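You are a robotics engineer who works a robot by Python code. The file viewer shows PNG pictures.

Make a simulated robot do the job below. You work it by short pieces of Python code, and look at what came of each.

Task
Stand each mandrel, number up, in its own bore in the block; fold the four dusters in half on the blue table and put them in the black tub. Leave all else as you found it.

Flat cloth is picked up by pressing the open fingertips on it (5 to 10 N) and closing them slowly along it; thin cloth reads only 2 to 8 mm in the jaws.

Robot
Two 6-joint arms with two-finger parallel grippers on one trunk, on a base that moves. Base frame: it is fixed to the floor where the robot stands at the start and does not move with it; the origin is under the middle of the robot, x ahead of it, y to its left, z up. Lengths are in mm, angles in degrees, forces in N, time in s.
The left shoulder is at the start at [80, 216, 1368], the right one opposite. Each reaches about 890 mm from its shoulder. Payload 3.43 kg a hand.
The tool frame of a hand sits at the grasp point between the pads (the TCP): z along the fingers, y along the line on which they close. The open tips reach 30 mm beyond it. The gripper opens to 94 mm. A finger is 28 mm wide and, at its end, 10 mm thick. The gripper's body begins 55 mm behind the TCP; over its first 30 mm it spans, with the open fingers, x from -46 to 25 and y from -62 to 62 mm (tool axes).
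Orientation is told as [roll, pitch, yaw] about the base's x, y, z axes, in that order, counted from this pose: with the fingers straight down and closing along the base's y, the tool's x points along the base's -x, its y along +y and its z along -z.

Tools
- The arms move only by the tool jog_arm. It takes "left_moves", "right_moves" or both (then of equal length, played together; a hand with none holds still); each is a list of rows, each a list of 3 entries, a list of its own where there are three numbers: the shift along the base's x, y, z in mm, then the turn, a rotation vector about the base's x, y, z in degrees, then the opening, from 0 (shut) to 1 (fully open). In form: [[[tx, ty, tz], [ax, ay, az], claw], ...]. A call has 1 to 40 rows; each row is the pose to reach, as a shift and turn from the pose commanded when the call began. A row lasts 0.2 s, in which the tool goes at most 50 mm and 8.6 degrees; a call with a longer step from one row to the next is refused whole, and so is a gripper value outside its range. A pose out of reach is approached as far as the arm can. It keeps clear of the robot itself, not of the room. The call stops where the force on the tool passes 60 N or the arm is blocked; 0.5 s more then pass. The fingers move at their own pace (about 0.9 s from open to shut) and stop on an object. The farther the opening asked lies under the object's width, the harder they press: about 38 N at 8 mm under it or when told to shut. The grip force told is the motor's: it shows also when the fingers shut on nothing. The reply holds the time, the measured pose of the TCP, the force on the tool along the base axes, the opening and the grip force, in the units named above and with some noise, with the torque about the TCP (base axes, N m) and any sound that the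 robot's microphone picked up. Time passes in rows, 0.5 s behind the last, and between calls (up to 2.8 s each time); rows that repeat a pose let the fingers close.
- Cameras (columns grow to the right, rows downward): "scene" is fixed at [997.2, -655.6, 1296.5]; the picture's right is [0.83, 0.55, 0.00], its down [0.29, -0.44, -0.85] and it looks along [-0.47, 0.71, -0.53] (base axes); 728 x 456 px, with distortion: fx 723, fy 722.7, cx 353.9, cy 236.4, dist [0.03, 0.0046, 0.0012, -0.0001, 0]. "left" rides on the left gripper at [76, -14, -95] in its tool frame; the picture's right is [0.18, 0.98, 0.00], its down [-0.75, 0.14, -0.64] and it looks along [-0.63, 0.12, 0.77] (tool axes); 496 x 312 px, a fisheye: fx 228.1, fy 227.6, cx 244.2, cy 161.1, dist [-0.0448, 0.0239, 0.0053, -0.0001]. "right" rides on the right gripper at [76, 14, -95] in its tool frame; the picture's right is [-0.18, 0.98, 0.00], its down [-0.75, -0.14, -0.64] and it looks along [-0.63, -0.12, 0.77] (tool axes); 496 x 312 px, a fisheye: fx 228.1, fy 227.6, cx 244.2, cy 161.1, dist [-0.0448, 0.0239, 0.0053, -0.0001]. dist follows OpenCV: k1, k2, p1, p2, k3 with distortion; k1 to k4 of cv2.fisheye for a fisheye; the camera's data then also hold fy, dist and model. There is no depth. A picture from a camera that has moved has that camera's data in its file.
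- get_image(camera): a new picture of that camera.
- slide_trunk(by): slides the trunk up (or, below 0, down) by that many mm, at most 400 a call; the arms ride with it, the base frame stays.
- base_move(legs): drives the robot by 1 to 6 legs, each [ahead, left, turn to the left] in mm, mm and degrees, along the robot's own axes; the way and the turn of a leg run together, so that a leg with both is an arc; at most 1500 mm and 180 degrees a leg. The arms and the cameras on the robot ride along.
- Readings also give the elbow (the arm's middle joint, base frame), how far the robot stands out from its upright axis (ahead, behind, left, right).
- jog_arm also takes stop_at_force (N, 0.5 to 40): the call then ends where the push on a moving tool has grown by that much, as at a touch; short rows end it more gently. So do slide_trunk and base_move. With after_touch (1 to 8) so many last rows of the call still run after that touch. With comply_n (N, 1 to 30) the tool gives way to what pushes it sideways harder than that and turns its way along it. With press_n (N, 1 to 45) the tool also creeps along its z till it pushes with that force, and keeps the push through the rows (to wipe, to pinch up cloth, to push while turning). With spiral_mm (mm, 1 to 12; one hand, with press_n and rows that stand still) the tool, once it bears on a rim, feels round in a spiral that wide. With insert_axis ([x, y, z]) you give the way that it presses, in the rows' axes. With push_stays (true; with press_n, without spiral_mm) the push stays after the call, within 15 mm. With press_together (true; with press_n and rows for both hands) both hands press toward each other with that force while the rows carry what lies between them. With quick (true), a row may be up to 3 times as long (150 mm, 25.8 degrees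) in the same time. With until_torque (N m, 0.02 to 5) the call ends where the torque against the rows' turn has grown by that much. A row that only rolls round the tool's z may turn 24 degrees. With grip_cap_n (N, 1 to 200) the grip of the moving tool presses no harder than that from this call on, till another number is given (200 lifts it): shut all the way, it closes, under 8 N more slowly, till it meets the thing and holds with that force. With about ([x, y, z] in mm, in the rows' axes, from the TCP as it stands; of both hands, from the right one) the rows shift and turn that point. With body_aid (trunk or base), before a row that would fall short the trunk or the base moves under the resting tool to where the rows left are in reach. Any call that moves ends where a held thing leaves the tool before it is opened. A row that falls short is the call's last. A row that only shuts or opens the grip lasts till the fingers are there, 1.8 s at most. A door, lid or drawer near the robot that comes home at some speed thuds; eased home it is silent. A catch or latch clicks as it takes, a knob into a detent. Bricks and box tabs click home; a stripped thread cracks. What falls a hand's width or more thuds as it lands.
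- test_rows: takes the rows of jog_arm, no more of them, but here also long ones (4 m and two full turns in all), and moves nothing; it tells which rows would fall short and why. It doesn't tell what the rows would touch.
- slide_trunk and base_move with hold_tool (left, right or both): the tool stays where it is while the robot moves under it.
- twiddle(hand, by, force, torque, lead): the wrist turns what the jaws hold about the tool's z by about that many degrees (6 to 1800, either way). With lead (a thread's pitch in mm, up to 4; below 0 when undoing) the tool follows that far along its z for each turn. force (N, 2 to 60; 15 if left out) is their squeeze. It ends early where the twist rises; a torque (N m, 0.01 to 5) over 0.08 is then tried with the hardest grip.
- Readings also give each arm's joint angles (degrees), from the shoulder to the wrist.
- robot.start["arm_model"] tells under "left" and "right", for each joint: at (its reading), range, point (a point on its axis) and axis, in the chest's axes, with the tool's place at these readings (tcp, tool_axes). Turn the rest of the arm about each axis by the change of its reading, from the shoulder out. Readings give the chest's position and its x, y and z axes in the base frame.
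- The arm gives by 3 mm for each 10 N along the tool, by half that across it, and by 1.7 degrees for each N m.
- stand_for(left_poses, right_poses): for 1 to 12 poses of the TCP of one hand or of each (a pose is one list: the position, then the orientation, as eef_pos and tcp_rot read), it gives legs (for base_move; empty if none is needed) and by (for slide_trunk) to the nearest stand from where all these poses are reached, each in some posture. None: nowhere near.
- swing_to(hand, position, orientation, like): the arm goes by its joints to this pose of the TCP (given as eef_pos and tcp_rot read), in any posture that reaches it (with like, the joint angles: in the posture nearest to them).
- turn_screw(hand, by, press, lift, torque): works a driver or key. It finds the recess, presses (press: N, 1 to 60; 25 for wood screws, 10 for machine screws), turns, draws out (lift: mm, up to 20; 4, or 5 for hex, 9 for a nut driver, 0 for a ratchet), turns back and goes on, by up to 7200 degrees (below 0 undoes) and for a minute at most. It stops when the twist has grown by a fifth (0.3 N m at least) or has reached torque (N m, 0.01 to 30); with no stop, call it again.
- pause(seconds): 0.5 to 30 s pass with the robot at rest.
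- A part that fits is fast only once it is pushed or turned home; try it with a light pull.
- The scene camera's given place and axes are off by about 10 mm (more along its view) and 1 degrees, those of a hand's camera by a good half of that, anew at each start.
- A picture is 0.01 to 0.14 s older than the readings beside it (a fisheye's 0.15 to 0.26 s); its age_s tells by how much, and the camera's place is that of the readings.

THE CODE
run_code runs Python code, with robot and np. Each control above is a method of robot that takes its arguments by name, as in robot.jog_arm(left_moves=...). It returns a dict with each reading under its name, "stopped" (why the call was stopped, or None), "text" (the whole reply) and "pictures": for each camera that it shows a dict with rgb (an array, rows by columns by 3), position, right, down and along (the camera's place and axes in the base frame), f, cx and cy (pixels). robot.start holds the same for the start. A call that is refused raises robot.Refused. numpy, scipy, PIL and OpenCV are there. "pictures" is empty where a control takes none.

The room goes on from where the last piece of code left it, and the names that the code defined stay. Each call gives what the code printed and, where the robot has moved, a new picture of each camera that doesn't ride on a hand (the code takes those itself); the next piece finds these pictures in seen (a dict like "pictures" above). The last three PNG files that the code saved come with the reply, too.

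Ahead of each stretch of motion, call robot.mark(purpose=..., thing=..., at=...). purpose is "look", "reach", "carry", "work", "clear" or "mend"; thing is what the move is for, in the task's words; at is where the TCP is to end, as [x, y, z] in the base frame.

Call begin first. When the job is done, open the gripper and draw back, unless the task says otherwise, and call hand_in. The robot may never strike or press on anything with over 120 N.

Request:
begin()

```text
The code runs in /workdir/runs/start0.
time: 0.0
left_eef_pos: [560.5, 141.8, 923.6]
left_tcp_rot: [0.0, 0.0, 0.0]
left_ft_force: [0.0, 0.0, 0.0]
left_moment: [0.0, 0.0, 0.0]
left_gripper_width: 94.0
left_gripper_force: 0.2
left_joint angles: [-8.7, 23.1, 0.0, 88.0, 0.0, -111.1, 8.8]
left_elbow: [254.0, 189.0, 1049.0]
right_eef_pos: [511.0, -381.5, 924.0]
right_tcp_rot: [0.0, 0.0, 0.0]
right_ft_force: [0.0, 0.0, 0.0]
right_moment: [0.0, 0.0, 0.0]
right_gripper_width: 94.0
right_gripper_force: 0.0
right_joint angles: [21.1, 19.4, 0.0, 93.8, 0.0, -113.2, -21.1]
right_elbow: [225.0, -271.0, 1038.0]
trunk travel left (down, up): [-699.0, 141.0]
robot x, y, heading: [1.7, -1.1, 0.1]
stands out: [610.0, 330.0, 300.0, 440.0]
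chest position: [0.3, -0.1, 1367.7]
chest axes: [[1.0, 0.0, -0.0003], [0.0, 1.0, 0.0001], [0.0003, -0.0001, 1.0]]
at 0 s; pictures: scene
```

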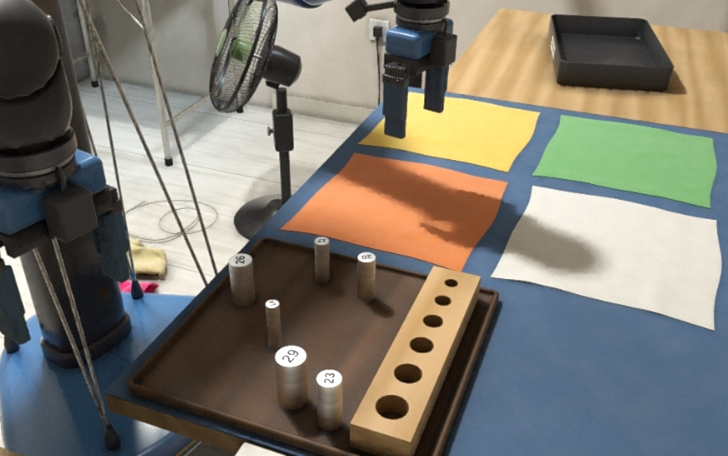

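```python
from PIL import Image
import cv2, json
print(robot.start.keys())
for k,v in robot.start.items():
    if k not in('pictures','text'): print(k,v)
P={}
for c in ['scene','left','right']:
    r=robot.get_image(camera=c)
    print(r.keys() if c=='scene' else '')
    p=r['pictures'][c]; P[c]=p
    print(c,{k:v for k,v in p.items() if k!='rgb'})
    im=Image.fromarray(p['rgb']); im=im.resize((im.width*2,im.height*2),Image.LANCZOS); im.save(c+'.png')
```

```text
dict_keys(['stopped', 'text', 'time', 'left_eef_pos', 'left_tcp_rot', 'left_ft_force', 'left_moment', 'left_gripper_width', 'left_gripper_force', 'left_joint angles', 'left_elbow', 'right_eef_pos', 'right_tcp_rot', 'right_ft_force', 'right_moment', 'right_gripper_width', 'right_gripper_force', 'right_joint angles', 'right_elbow', 'trunk travel left (down, up)', 'robot x, y, heading', 'stands out', 'chest position', 'chest axes', 'pictures', 'arm_model'])
stopped None
time 0.0
left_eef_pos [560.5, 141.8, 923.6]
left_tcp_rot [0.0, 0.0, 0.0]
left_ft_force [0.0, 0.0, 0.0]
left_moment [0.0, 0.0, 0.0]
left_gripper_width 94.0
left_gripper_force 0.2
left_joint angles [-8.7, 23.1, 0.0, 88.0, 0.0, -111.1, 8.8]
left_elbow [254.0, 189.0, 1049.0]
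right_eef_pos [511.0, -381.5, 924.0]
right_tcp_rot [0.0, 0.0, 0.0]
right_ft_force [0.0, 0.0, 0.0]
right_moment [0.0, 0.0, 0.0]
right_gripper_width 94.0
right_gripper_force 0.0
right_joint angles [21.1, 19.4, 0.0, 93.8, 0.0, -113.2, -21.1]
right_elbow [225.0, -271.0, 1038.0]
trunk travel left (down, up) [-699.0, 141.0]
robot x, y, heading [1.7, -1.1, 0.1]
stands out [610.0, 330.0, 300.0, 440.0]
chest position [0.3, -0.1, 1367.7]
chest axes [[1.0, 0.0, -0.0003], [0.0, 1.0, 0.0001], [0.0003, -0.0001, 1.0]]
arm_model {'left': {'at': [-8.74, 23.14, 0.0, 87.97, -0.01, -111.14, 8.78], 'range': [[-107.0, 107.0], [-66.0, 124.0], [0.0, 0.0], [2.0, 147.0], [-164.0, 164.0], [-115.0, 115.0], [-172.0, 172.0]], 'point': [[79.6, 215.7, 102.1], [79.7, 215.7, 0.2], [121.9, 209.2, -99.8], [254.1, 188.9, -318.5], [361.0, 172.4, -316.4], [560.1, 141.8, -238.6], [560.1, 141.8, -308.6]], 'axis': [[-0.0003, 0.0001, 1.0], [-0.152, -0.9884, 0.0], [0.0, 0.0, 0.0], [-0.152, -0.9884, 0.0], [-0.922, 0.1418, -0.3604], [-0.1519, -0.9884, -0.0001], [0.0004, -0.0002, 1.0]], 'slides': [False, False, False, False, False, False, False], 'tcp': [560.0, 141.8, -443.6], 'tool_axes': [[-1.0, -0.0008, 0.0004], [-0.0008, 1.0, 0.0002], [-0.0004, 0.0002, -1.0]]}, 'right': {'at': [21.06, 19.38, 0.0, 93.82, 0.02, -113.2, -21.06], 'range': [[-107.0, 107.0], [-66.0, 124.0], [0.0, 0.0], [2.0, 147.0], [-164.0, 164.0], [-115.0, 115.0], [-172.0, 172.0]], 'point': [[79.6, -215.6, 102.1], [79.7, -215.6, 0.2], [113.3, -228.5, -102.3], [224.5, -271.3, -329.4], [325.3, -310.1, -323.3], [510.5, -381.4, -238.2], [510.5, -381.4, -308.2]], 'axis': [[0.0003, -0.0001, -1.0], [-0.3593, -0.9332, 0.0], [0.0, 0.0, 0.0], [-0.3593, -0.9332, 0.0], [0.8577, -0.3302, 0.3941], [-0.3592, -0.9333, -0.0003], [0.0002, 0.0002, -1.0]], 'slides': [False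, False, False, False, False, False, False], 'tcp': [510.6, -381.4, -443.2], 'tool_axes': [[-1.0, -0.0002, -0.0002], [-0.0002, 1.0, 0.0002], [0.0002, 0.0002, -1.0]]}}
dict_keys(['stopped', 'text', 'taken', 'pictures'])
scene {'position': array([ 997.2, -655.6, 1296.5]), 'right': array([0.8348, 0.5505, 0.    ]), 'down': array([ 0.2905, -0.4406, -0.8494]), 'along': array([-0.4676,  0.7091, -0.5278]), 'f': 723.0, 'cx': 353.9, 'cy': 236.4, 'fy': 722.7, 'dist': array([ 0.03  ,  0.0046,  0.0012, -0.0001,  0.    ]), 'model': 'radial', 'age_s': 0.04}

left {'position': array([ 484.8,  127.8, 1016.6]), 'right': array([-1.84e-01,  9.83e-01, -1.00e-04]), 'down': array([0.7538, 0.141 , 0.6418]), 'along': array([ 0.6308,  0.118 , -0.7669]), 'f': 228.1, 'cx': 244.2, 'cy': 161.1, 'fy': 227.6, 'dist': array([-0.0448,  0.0239,  0.0053, -0.0001]), 'model': 'fisheye', 'age_s': 0.23}

right {'position': array([ 435.3, -366.9, 1018.6]), 'right': array([ 0.1848,  0.9827, -0.    ]), 'down': array([ 0.7532, -0.1416,  0.6423]), 'along': array([ 0.6312, -0.1188, -0.7664]), 'f': 228.1, 'cx': 244.2, 'cy': 161.1, 'fy': 227.6, 'dist': array([-0.0448,  0.0239,  0.0053, -0.0001]), 'model': 'fisheye', 'age_s': 0.192}
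at 0 s; pictures: scene.png, left.png, right.png
```

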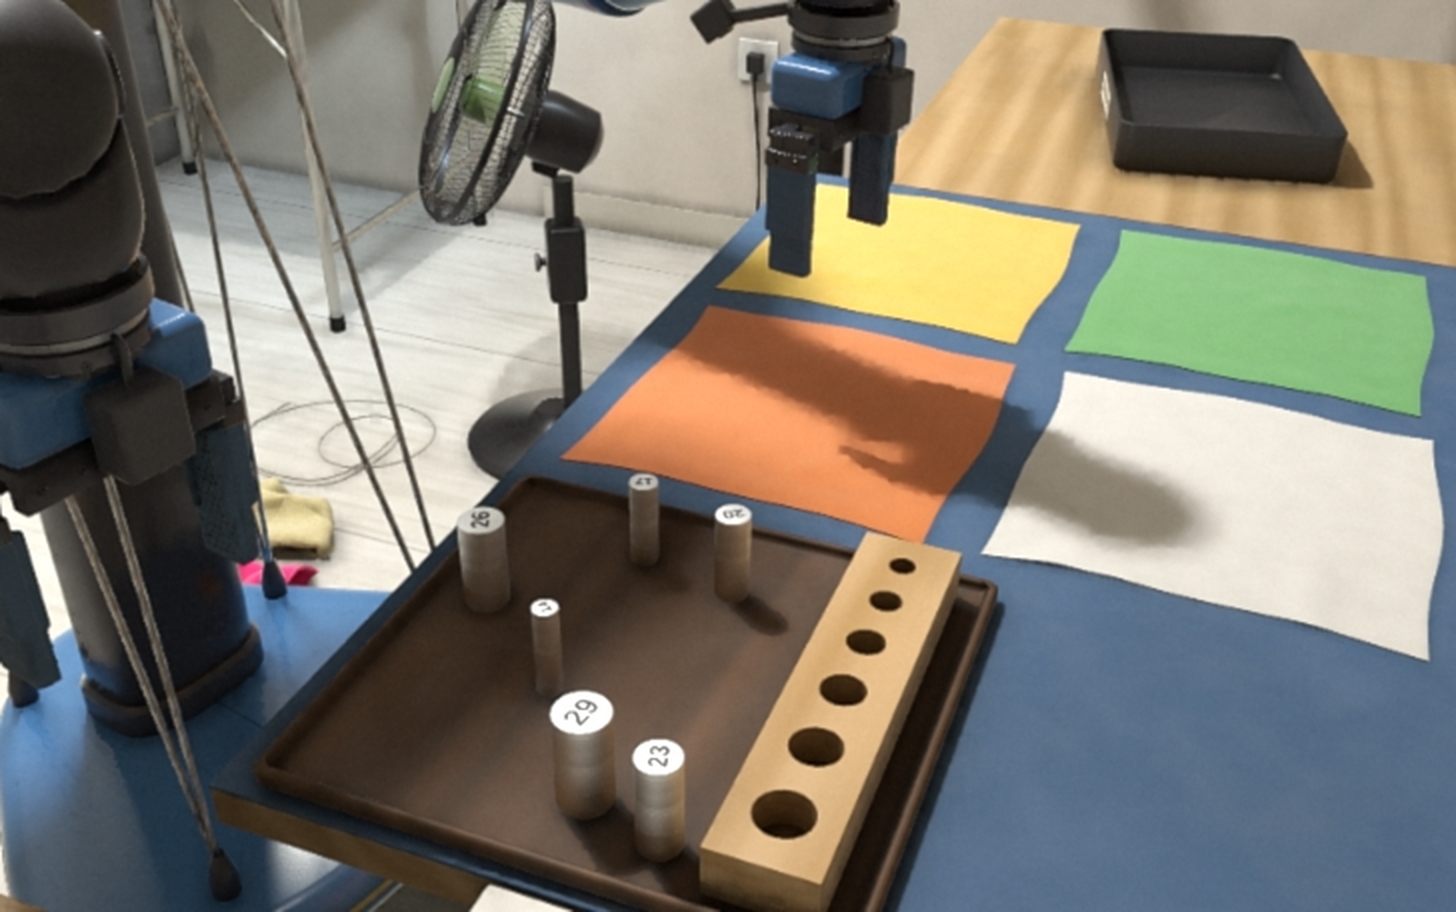

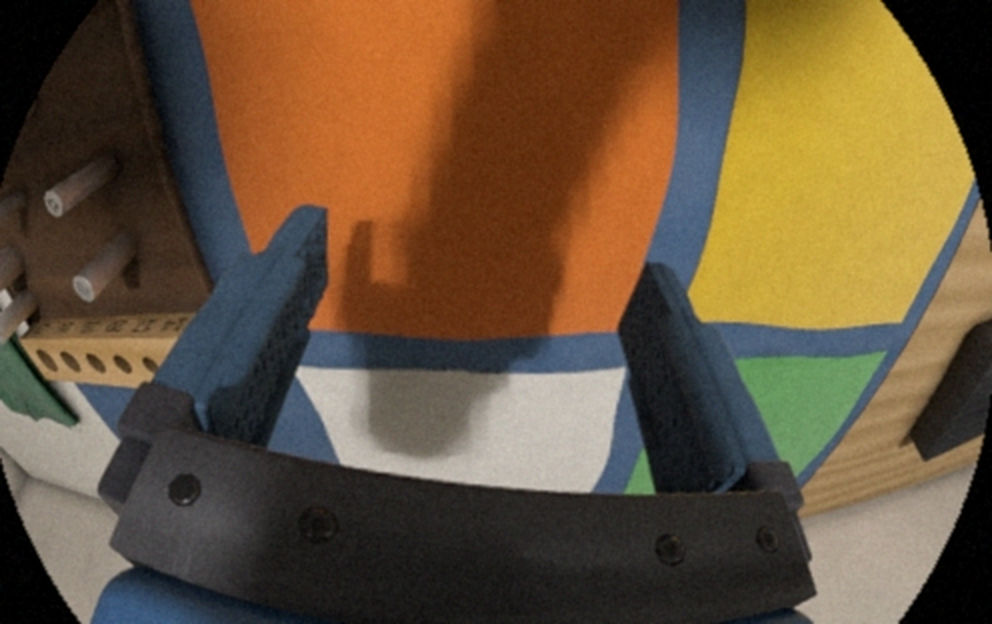

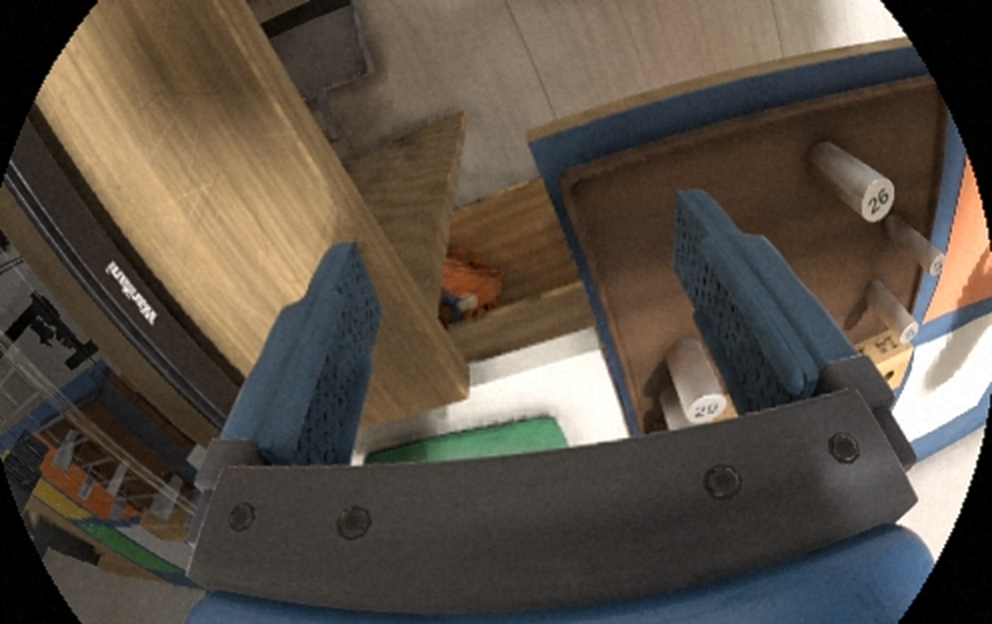

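```python
import pickle
from scipy.spatial.transform import Rotation as Rot
from scipy.optimize import least_squares
from PIL import ImageDraw
def camR(p): return np.array([p['right'],p['down'],p['along']],float)
def Kmat(p): return np.array([[p['f'],0,p['cx']],[0,p['fy'],p['cy']],[0,0,1.]])
def proj(p,X):
    X=np.atleast_2d(np.array(X,float)); c=(X-p['position'])@camR(p).T
    if p['model']=='fisheye':
        r=np.hypot(c[:,0],c[:,1]); th=np.arctan2(r,c[:,2]); k=p['dist']
        td=th*(1+k[0]*th**2+k[1]*th**4+k[2]*th**6+k[3]*th**8)
        s=td/np.maximum(r,1e-9)
        return np.c_[p['f']*c[:,0]*s+p['cx'],p['fy']*c[:,1]*s+p['cy']]
    x=c[:,0]/c[:,2];y=c[:,1]/c[:,2];k=p['dist'];r2=x*x+y*y
    a=1+k[0]*r2+k[1]*r2**2+k[4]*r2**3
    xd=x*a+2*k[2]*x*y+k[3]*(r2+2*x*x); yd=y*a+k[2]*(r2+2*y*y)+2*k[3]*x*y
    return np.c_[p['f']*xd+p['cx'],p['fy']*yd+p['cy']]
def ray(p,uv):
    uv=np.atleast_2d(np.array(uv,float))
    if p['model']=='fisheye':
        x=(uv[:,0]-p['cx'])/p['f'];y=(uv[:,1]-p['cy'])/p['fy'];td=np.hypot(x,y);k=p['dist'];th=td.copy()
        for i in range(20):
            f=th*(1+k[0]*th**2+k[1]*th**4+k[2]*th**6+k[3]*th**8)-td
            th-=f/(1+3*k[0]*th**2+5*k[1]*th**4+7*k[2]*th**6+9*k[3]*th**8)
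        s=np.sin(th)/np.maximum(td,1e-9); d=np.c_[x*s,y*s,np.cos(th)]
    else:
        u=cv2.undistortPoints(uv.reshape(-1,1,2),Kmat(p),np.array(p['dist'])).reshape(-1,2)
        d=np.c_[u,np.ones(len(u))]; d/=np.linalg.norm(d,axis=1)[:,None]
    return d@camR(p)
def onz(p,uv,z):
    d=ray(p,uv); t=(z-p['position'][2])/d[:,2]; return p['position']+d*t[:,None]
def tri(obs):
    A=np.zeros((3,3));b=np.zeros(3);L=[]
    for p,uv in obs:
        d=ray(p,uv)[0];M=np.eye(3)-np.outer(d,d);A+=M;b+=M@p['position'];L.append((M,p['position']))
    X=np.linalg.solve(A,b); return X,[round(float(np.linalg.norm(M@(X-o))),1) for M,o in L]
def crop(p,box,s,name,pts=None,grid=10):
    a=p['rgb'] if isinstance(p,dict) else p
    x0,y0,x1,y1=box
    im=Image.fromarray(a).crop(box).resize(((x1-x0)*s,(y1-y0)*s),Image.BICUBIC); d=ImageDraw.Draw(im)
    if grid:
        for x in range((x0//grid+1)*grid,x1,grid):
            X=(x-x0+.5)*s; d.line([X,0,X,6],fill=(255,255,0)); 
            if x%(2*grid)==0: d.text((X-8,7),str(x),fill=(255,255,0))
        for y in range((y0//grid+1)*grid,y1,grid):
            Y=(y-y0+.5)*s; d.line([0,Y,6,Y],fill=(255,255,0))
            if y%(2*grid)==0: d.text((8,Y-5),str(y),fill=(255,255,0))
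    if pts is not None:
        for u,v in pts:
            X=(u-x0+.5)*s;Y=(v-y0+.5)*s; d.ellipse([X-1.5,Y-1.5,X+1.5,Y+1.5],fill=(255,0,0))
    im.save(name)
def avg(c,n=6):
    L=[robot.get_image(camera=c)['pictures'][c] for i in range(n)]
    p=dict(L[-1]); p['rgb']=np.mean([l['rgb'].astype(float) for l in L],0).round().astype(np.uint8); return p
np.set_printoptions(precision=1,suppress=True,linewidth=150)
S0=avg('scene');L0=avg('left');R0=avg('right')
h=lambda u,v:((u+.5)/2-.5,(v+.5)/2-.5)
print('white near-left',tri([(S0,h(1066,372)),(L0,h(626,367))]))
print('white near-right',tri([(S0,h(983,553)),(L0,h(298,366))]))
print('green near-left',tri([(S0,h(1122,230)),(L0,h(887,351))]))
print('yellow far-left',tri([(S0,h(1080,225)),(L0,h(903,323))]))
print('26',tri([(S0,h(481,519)),(R0,h(877,200))]))
print('29',tri([(S0,h(582,712)),(R0,h(706,409))]))
print('17',tri([(S0,h(643,481)),(L0,h(53,202)),(R0,h(937,263))]))
print('20',tri([(S0,h(734,513)),(L0,h(84,289)),(R0,h(909,332))]))
print('table corner',tri([(S0,h(215,787)),(R0,h(529,143))]))
crop(S0,(200,220,520,456),4,'a.png')
crop(L0,(0,60,130,230),6,'b.png')
print(robot.get_image(camera='left')['text'])
```

```text
white near-left (array([695.6, 271.7, 795.2]), [5.4, 5.4])
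white near-right (array([739.5,  30.7, 794.1]), [3.2, 3.2])
green near-left (array([636.1, 560.2, 793.3]), [4.9, 4.9])
yellow far-left (array([600.5, 550.8, 793.5]), [4.7, 4.7])
26 (array([ 529.2, -175.2,  853.1]), [4.2, 4.2])
29 (array([ 670.5, -267.1,  852.7]), [1.9, 1.9])
17 (array([578.3, -94.7, 853.9]), [4.4, 2.4, 3.9])
20 (array([639. , -93.3, 853.8]), [4.4, 2.7, 3.0])
table corner (array([ 509. , -356.5,  793. ]), [3.5, 3.5])
taken
at 0 s; pictures: a.png, b.png
```

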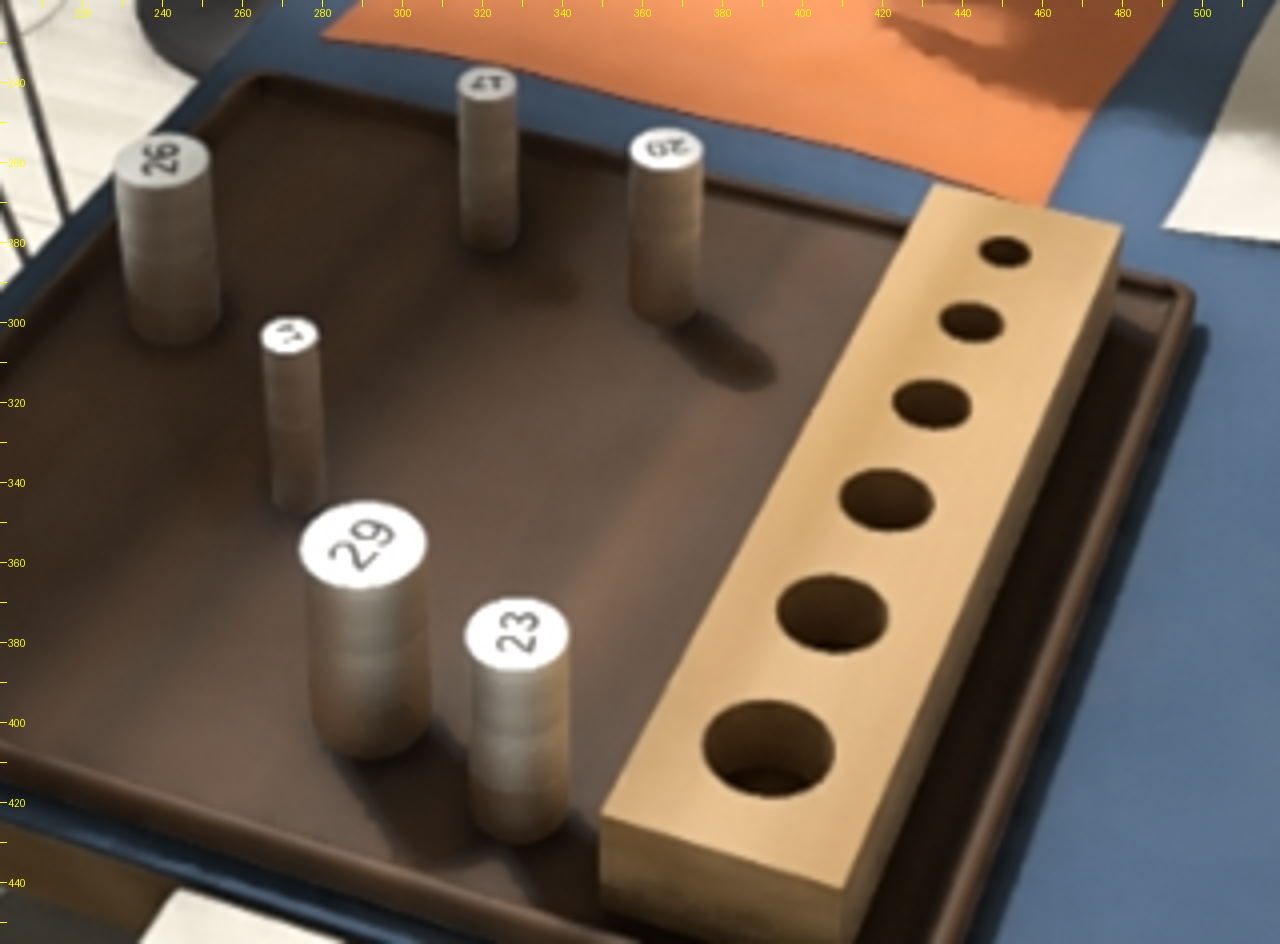

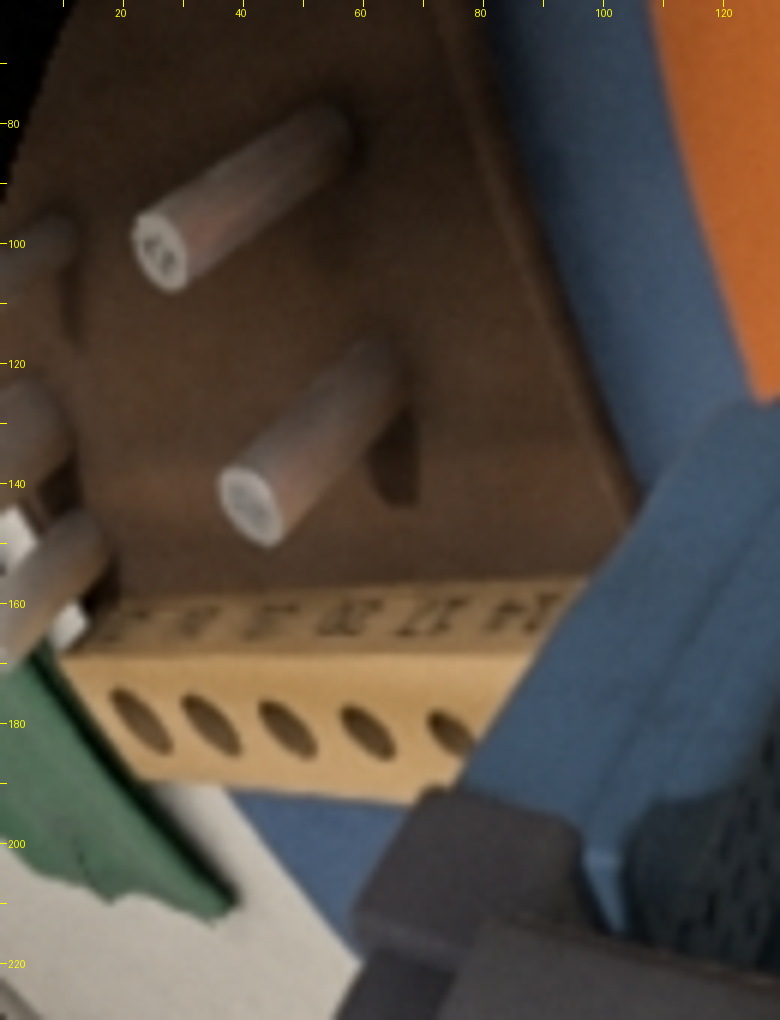

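```python
def ortho(p,z,xr,yr,s=1.0,name=None,grid=50,pts=None):
    # picture: up = +x, left = +y
    xs=np.arange(xr[1],xr[0],-1/s); ys=np.arange(yr[1],yr[0],-1/s)
    Y,X=np.meshgrid(ys,xs); W=np.c_[X.ravel(),Y.ravel(),np.full(X.size,z)]
    uv=proj(p,W); 
    if p['model']!='fisheye': uv[((W-p['position'])@p['along'])<0]=-1
    uv=uv.reshape(X.shape+(2,)).astype(np.float32)
    o=cv2.remap(p['rgb'],uv[...,0],uv[...,1],cv2.INTER_CUBIC)
    if name:
        im=Image.fromarray(o);d=ImageDraw.Draw(im)
        for x in range(int(np.ceil(xr[0]/grid)*grid),int(xr[1]),grid):
            v=(xr[1]-x)*s; d.line([0,v,8,v],fill=(255,0,255)); d.text((10,v-5),str(x),fill=(255,0,255))
            for y in range(int(np.ceil(yr[0]/grid)*grid),int(yr[1]),grid):
                u=(yr[1]-y)*s; d.line([u-2,v,u+2,v],fill=(255,0,255)); d.line([u,v-2,u,v+2],fill=(255,0,255))
        for y in range(int(np.ceil(yr[0]/grid)*grid),int(yr[1]),grid):
            u=(yr[1]-y)*s; d.text((u-10,2),str(y),fill=(255,0,255))
        if pts is not None:
            for q in pts:
                u=(yr[1]-q[1])*s;v=(xr[1]-q[0])*s; d.ellipse([u-2,v-2,u+2,v+2],fill=(255,0,0))
        im.save(name)
    return o
ortho(S0,794,(200,1150),(-500,1300),0.8,'a.png',100)
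ortho(L0,794,(200,1150),(-500,1300),0.8,'b.png',100)
ortho(R0,794,(200,1150),(-1000,300),0.8,'c.png',100);
```

```text
at 0 s; pictures: a.png, b.png, c.png
```

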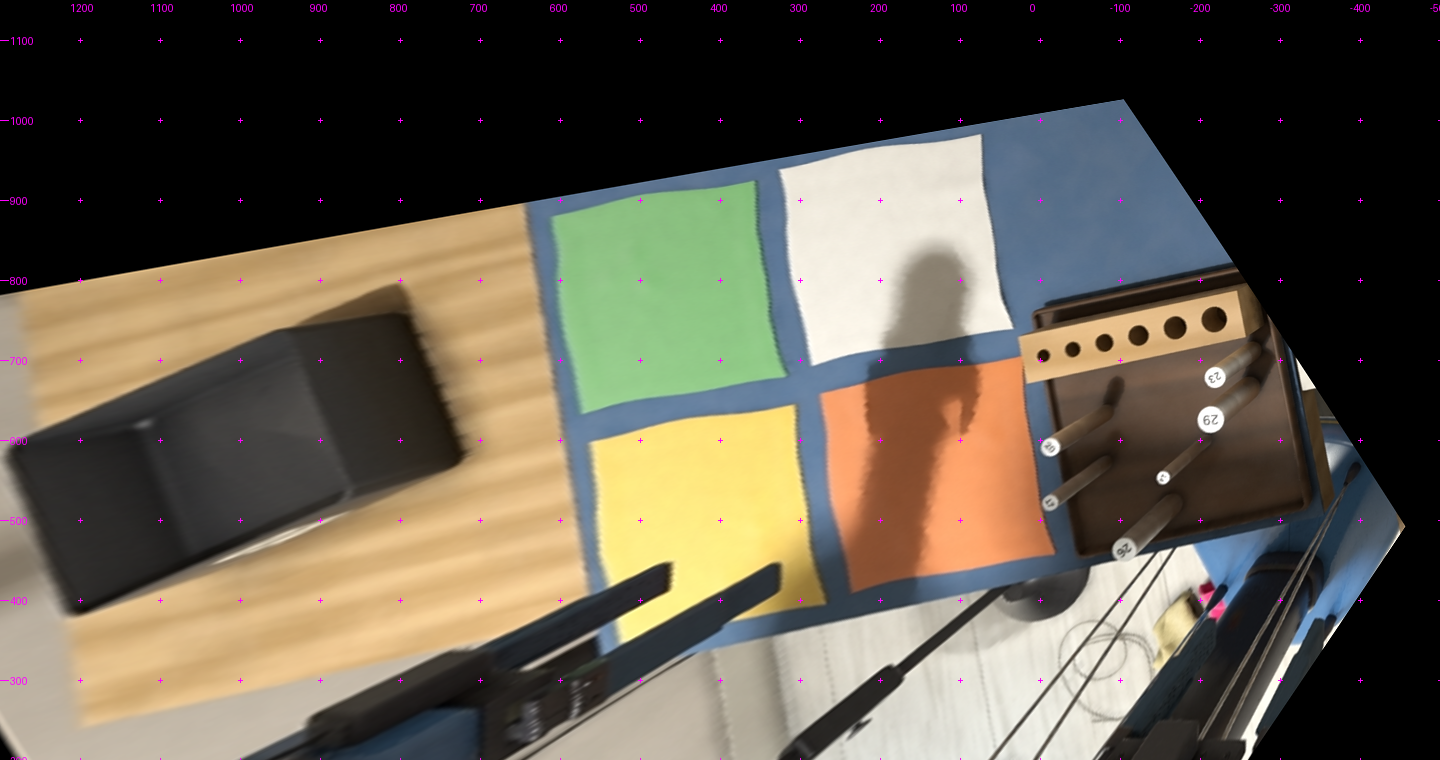

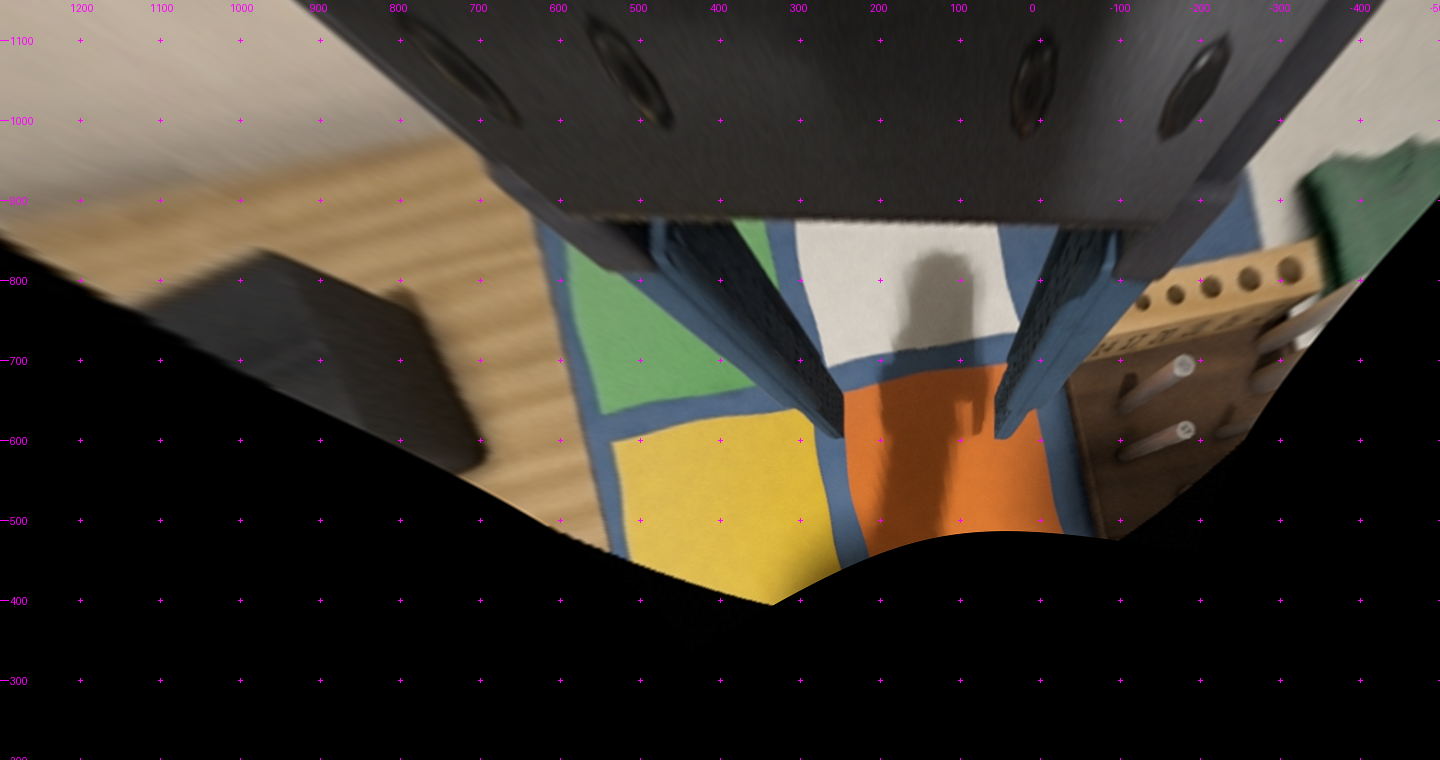

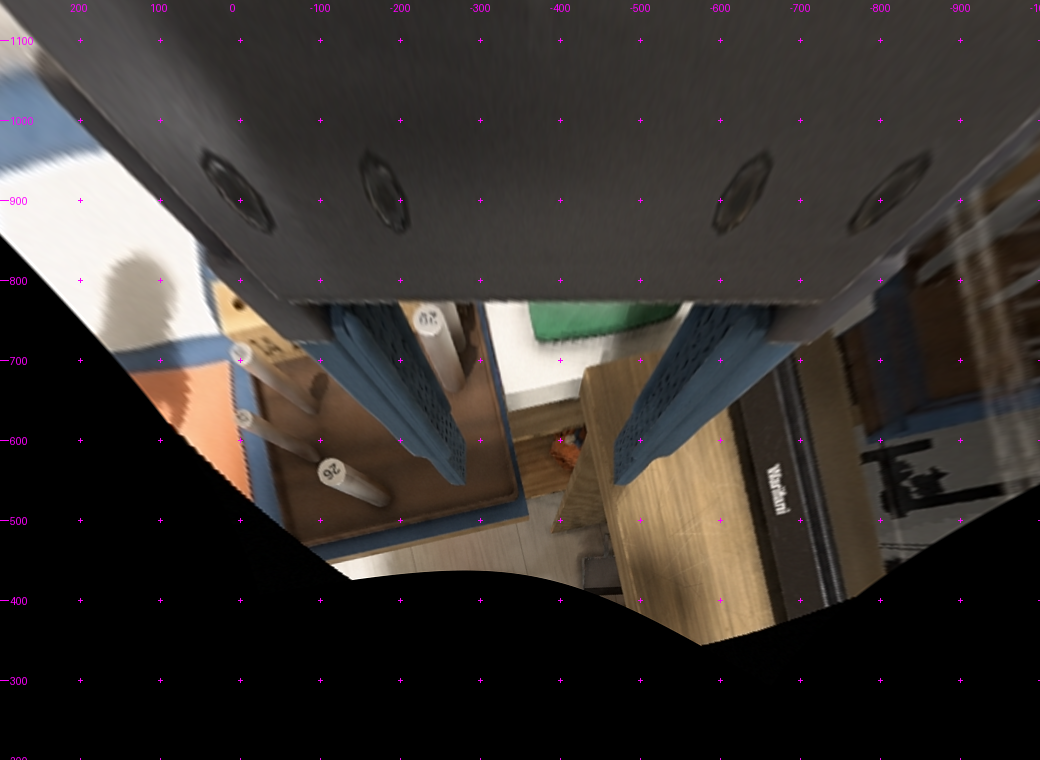

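```python
def ony(p,uv,y):
    d=ray(p,uv); t=(y-p['position'][1])/d[:,1]; return p['position']+d*t[:,None]
print('column',ony(S0,[(87,335)],0))
crop(S0,(0,150,280,456),4,'a.png')
crop(S0,(440,0,728,150),5,'b.png')
for z in (200,250,300):
    print(z,onz(S0,[(87,335),(113,448),(137,298),(10,350),(195,297),(160,447),(140,456),(2,400)],z).tolist())
print('fan',onz(S0,[(265,215),(235,220)],20))
for z in (825,830,835):
    b=onz(S0,[(450.5,282),(442,299.7),(432.3,320.2),(421,344),(407.5,372.7),(391.5,406.3)],z); print(z,b.round(1).tolist(),np.linalg.norm(np.diff(b,axis=0),axis=1))
print(tri([(S0,(391.5,406.3)),(L0,(23.2,179.6))]),tri([(S0,(407.5,372.7)),(L0,(34.9,180.2))]),tri([(S0,(432.3,320.2)),(L0,(61,181.5))]))
# vertical workspace
L1=364.2;L2=320;off=np.degrees(np.arcsin(.3604))-np.degrees(np.arctan2(79.9,309.6))
for dz in range(100,520,40):
    ok=[]
    for r in range(100,690,5):
        D=np.hypot(r,dz)
        if D>L1+L2-2: continue
        aw=np.degrees(np.arccos((D*D+L2*L2-L1*L1)/(2*D*L2)))
        el=-np.degrees(np.arctan2(dz,r))+aw+off
        if el<=25: ok.append(r)
    print('wrist below shoulder',dz,(min(ok),max(ok)) if ok else None)
ortho(S0,830,(480,830),(-350,20),3,'c.png',50);
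```

```text
column [[-80.1   0.  353.9]]
200 [[-255.9831156740704, 107.06241260188835, 200.0], [63.739527974343446, -90.97856256344676, 200.0], [-268.77082349046964, 271.3241173268258, 200.0], [-358.8965635188804, -22.91672543742868, 200.0], [-149.82098880392982, 354.2319049597696, 200.0], [138.3343960765926, -39.6634534507474, 200.0], [122.69501141864998, -76.24639596992824, 200.0], [-232.22545561077072, -128.66964543784297, 200.0]]
250 [[-198.83842275687607, 72.28528480426462, 250.0], [106.30498497505744, -116.72509413830096, 250.0], [-211.04301576176613, 229.0567157159354, 250.0], [-297.0590549224885, -51.766851956469736, 250.0], [-97.51725014437989, 308.183938477336, 250.0], [177.49835430383416, -67.74993528153857, 250.0], [162.5721198810918, -102.66470896719557, 250.0], [-176.16410332573764, -152.69747738322184, 250.0]]
300 [[-141.69372983968196, 37.508157006641, 300.0], [148.8704419757713, -142.47162571315516, 300.0], [-153.31520803306262, 186.78931410504504, 300.0], [-235.22154632609613, -80.6169784755109, 300.0], [-45.21351148482995, 262.1359719949023, 300.0], [216.6623125310757, -95.83641711232985, 300.0], [202.4492283435336, -129.08302196446277, 300.0], [-120.10275104070479, -176.7253093286006, 300.0]]
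fan [[-472.7 1006.5   20. ]
 [-537.5  922.5   20. ]]
825 [[723.2, -43.4, 825.0], [730.5, -78.0, 825.0], [738.5, -115.2, 825.0], [747.0, -154.9, 825.0], [756.5, -198.3, 825.0], [766.2, -244.2, 825.0]] [35.4 38.  40.6 44.5 46.8]
830 [[726.1, -49.9, 830.0], [733.4, -84.1, 830.0], [741.3, -120.9, 830.0], [749.7, -160.2, 830.0], [759.0, -203.2, 830.0], [768.6, -248.5, 830.0]] [35.  37.6 40.2 44.  46.4]
835 [[729.0, -56.4, 835.0], [736.2, -90.3, 835.0], [744.0, -126.6, 835.0], [752.3, -165.5, 835.0], [761.6, -208.0, 835.0], [771.1, -252.9, 835.0]] [34.7 37.2 39.7 43.5 45.9]
(array([ 765.5, -246.5,  826.3]), [1.8, 1.8]) (array([ 755.8, -202. ,  827. ]), [2.3, 2.3]) (array([ 738.5, -121.7,  828.4]), [3.0, 3.0])
wrist below shoulder 100 (610, 670)
wrist below shoulder 140 (580, 665)
wrist below shoulder 180 (540, 655)
wrist below shoulder 220 (100, 645)
wrist below shoulder 260 (100, 630)
wrist below shoulder 300 (100, 610)
wrist below shoulder 340 (100, 590)
wrist below shoulder 380 (100, 565)
wrist below shoulder 420 (100, 535)
wrist below shoulder 460 (100, 500)
wrist below shoulder 500 (100, 460)
at 0 s; pictures: a.png, b.png, c.png
```

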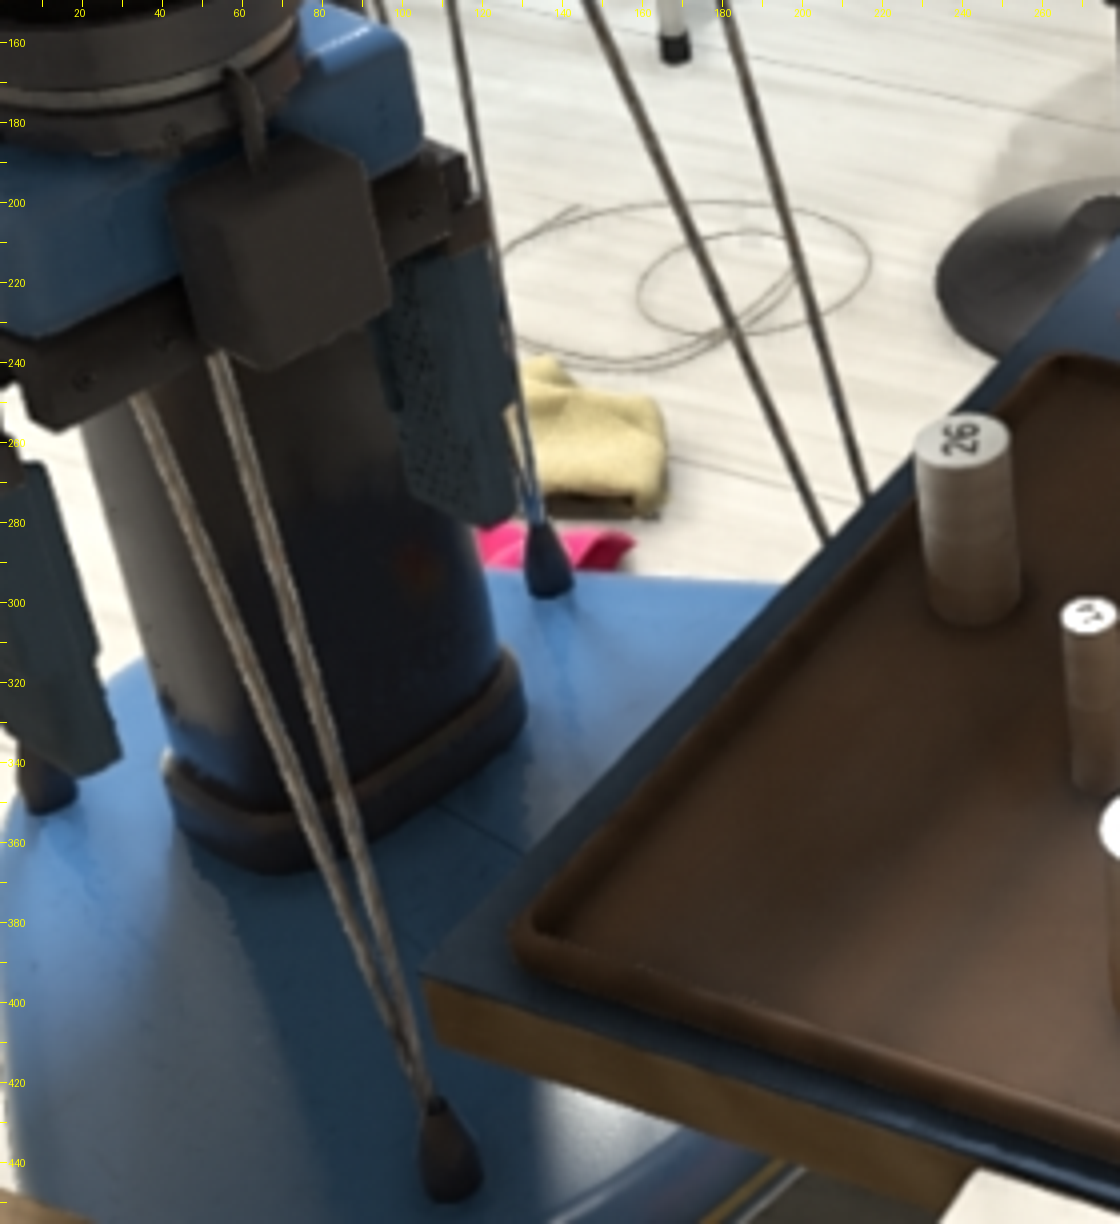

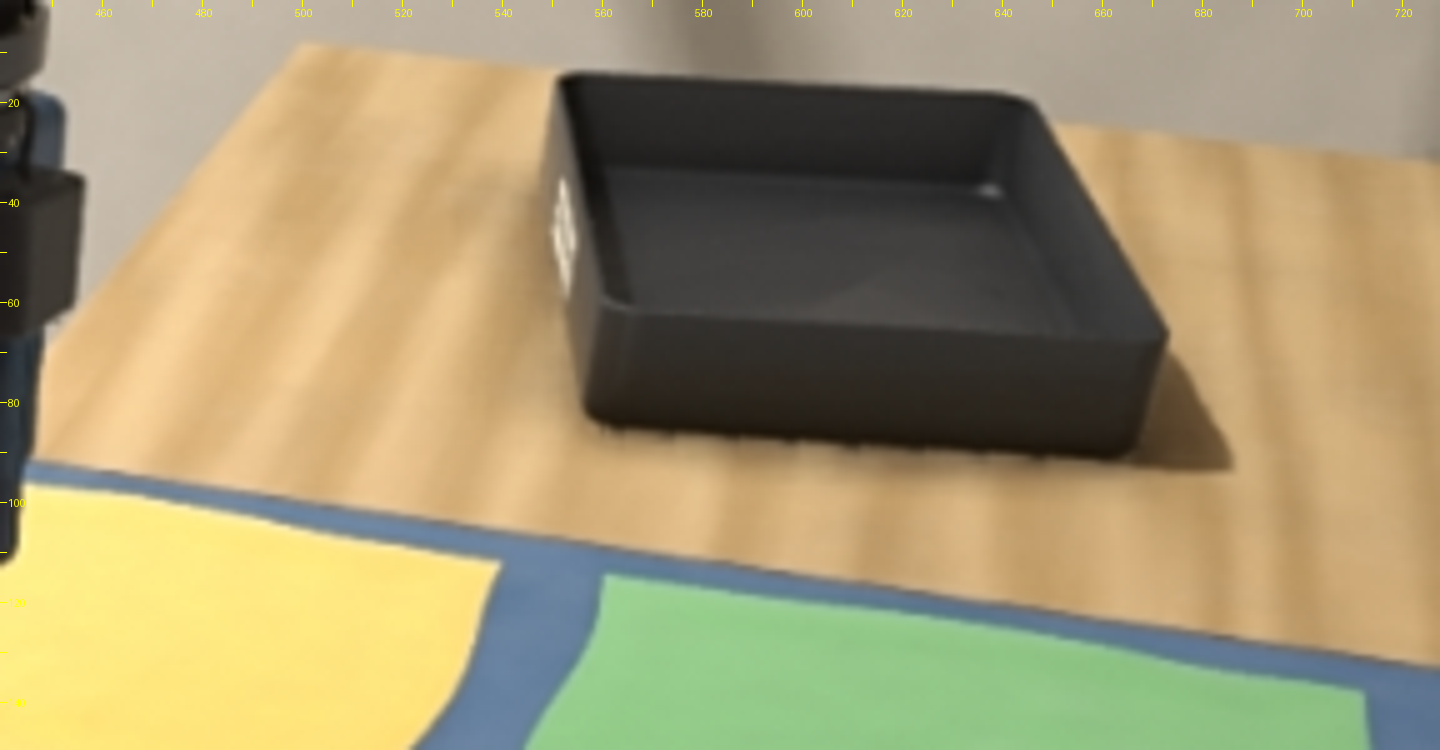

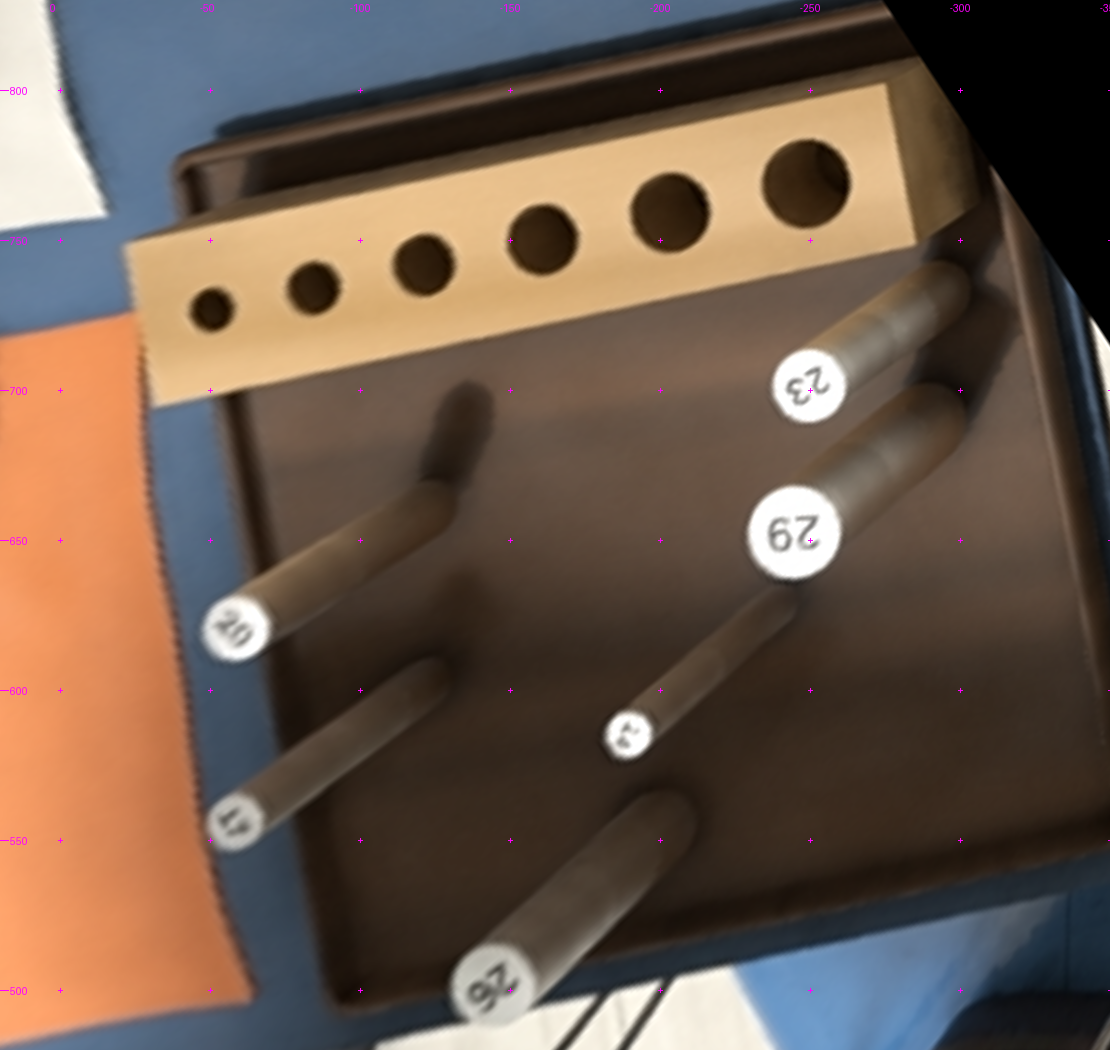

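```python
TH=np.radians(10.5); U=np.array([np.cos(TH),np.sin(TH),0]); V=np.array([-np.sin(TH),np.cos(TH),0]); Z=np.array([0,0,1.])
def uvz(X): X=np.atleast_2d(X); return np.c_[X@U,X@V,X[:,2]]
def W(u,v,z): return u*U+v*V+z*Z
crop(S0,(120,0,400,300),4,'a.png')
ortho(S0,10,(-1100,300),(-300,1500),0.7,'b.png',100)
print('fan base',uvz(onz(S0,[(234,220),(270,194),(250,238),(286,203)],15)))
print('floor',uvz(onz(S0,[(165,275),(157,287),(217,215),(168,165)],5)))
for z in (840,850,860):
  t=onz(S0,[(558.5,60),(674,67.5),(645,19),(551,14)],z); print(z,uvz(t).tolist(),np.linalg.norm(t-np.roll(t,1,0),axis=1))
print(uvz(onz(S0,[(556,84),(666,91),(637.5,37.5)],794)))
print('edge',uvz(onz(S0,[(107,393),(240,238),(380,108),(500,8.5),(450,68),(430,92),(727,133)],794)))
for dz in range(220,420,20):
    ok=[]
    for r in range(100,690,5):
        D=np.hypot(r,dz)
        if D>L1+L2-2: continue
        aw=np.degrees(np.arccos((D*D+L2*L2-L1*L1)/(2*D*L2)))
        el=-np.degrees(np.arctan2(dz,r))+aw+off
        ok.append((r,el))
    print(dz,max(e for r,e in ok).round(1),ok[-1][0])
```

```text
fan base [[-368.4 1010.8   15. ]
 [-344.  1226.9   15. ]
 [-257.7  929.    15. ]
 [-257.8 1189.2   15. ]]
floor [[-400.6  650.3    5. ]
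 [-385.1  587.9    5. ]
 [-451.6 1032.     5. ]
 [-846.9 1298.8    5. ]]
840 [[689.3145168214411, 610.3367314368969, 840.0], [897.9561719998504, 647.0610855316074, 840.0], [821.6527814209499, 980.007714512086, 840.0], [616.0866099291708, 944.36905209706, 840.0]] [342.  211.8 341.6 208.6]
850 [[693.0760429219598, 578.8650136963363, 850.0], [897.1472346791555, 614.7848912500895, 850.0], [822.5153312980402, 940.4380562879506, 850.0], [621.4522522814369, 905.5800874636152, 850.0]] [334.5 207.2 334.1 204.1]
860 [[696.8375690224788, 547.3932959557757, 860.0], [896.3382973584604, 582.508696968571, 860.0], [823.3778811751305, 900.8683980638149, 860.0], [626.8178946337032, 866.7911228301703, 860.0]] [327.  202.6 326.6 199.5]
[[692.5 603.1 794. ]
 [894.  643.8 794. ]
 [813.9 989.9 794. ]]
edge [[ 437.4 -440.6  794. ]
 [ 410.3 -143.1  794. ]
 [ 416.1  350.6  794. ]
 [ 457.1 1127.3  794. ]
 [ 471.2  615.5  794. ]
 [ 475.7  464.8  794. ]
 [ 998.9  471.   794. ]]
220 33.4 645
240 29.5 635
260 25.7 630
280 21.9 620
300 18.2 610
320 14.6 600
340 11.0 590
360 7.4 575
380 3.8 565
400 0.2 550
at 0 s; pictures: a.png, b.png
```

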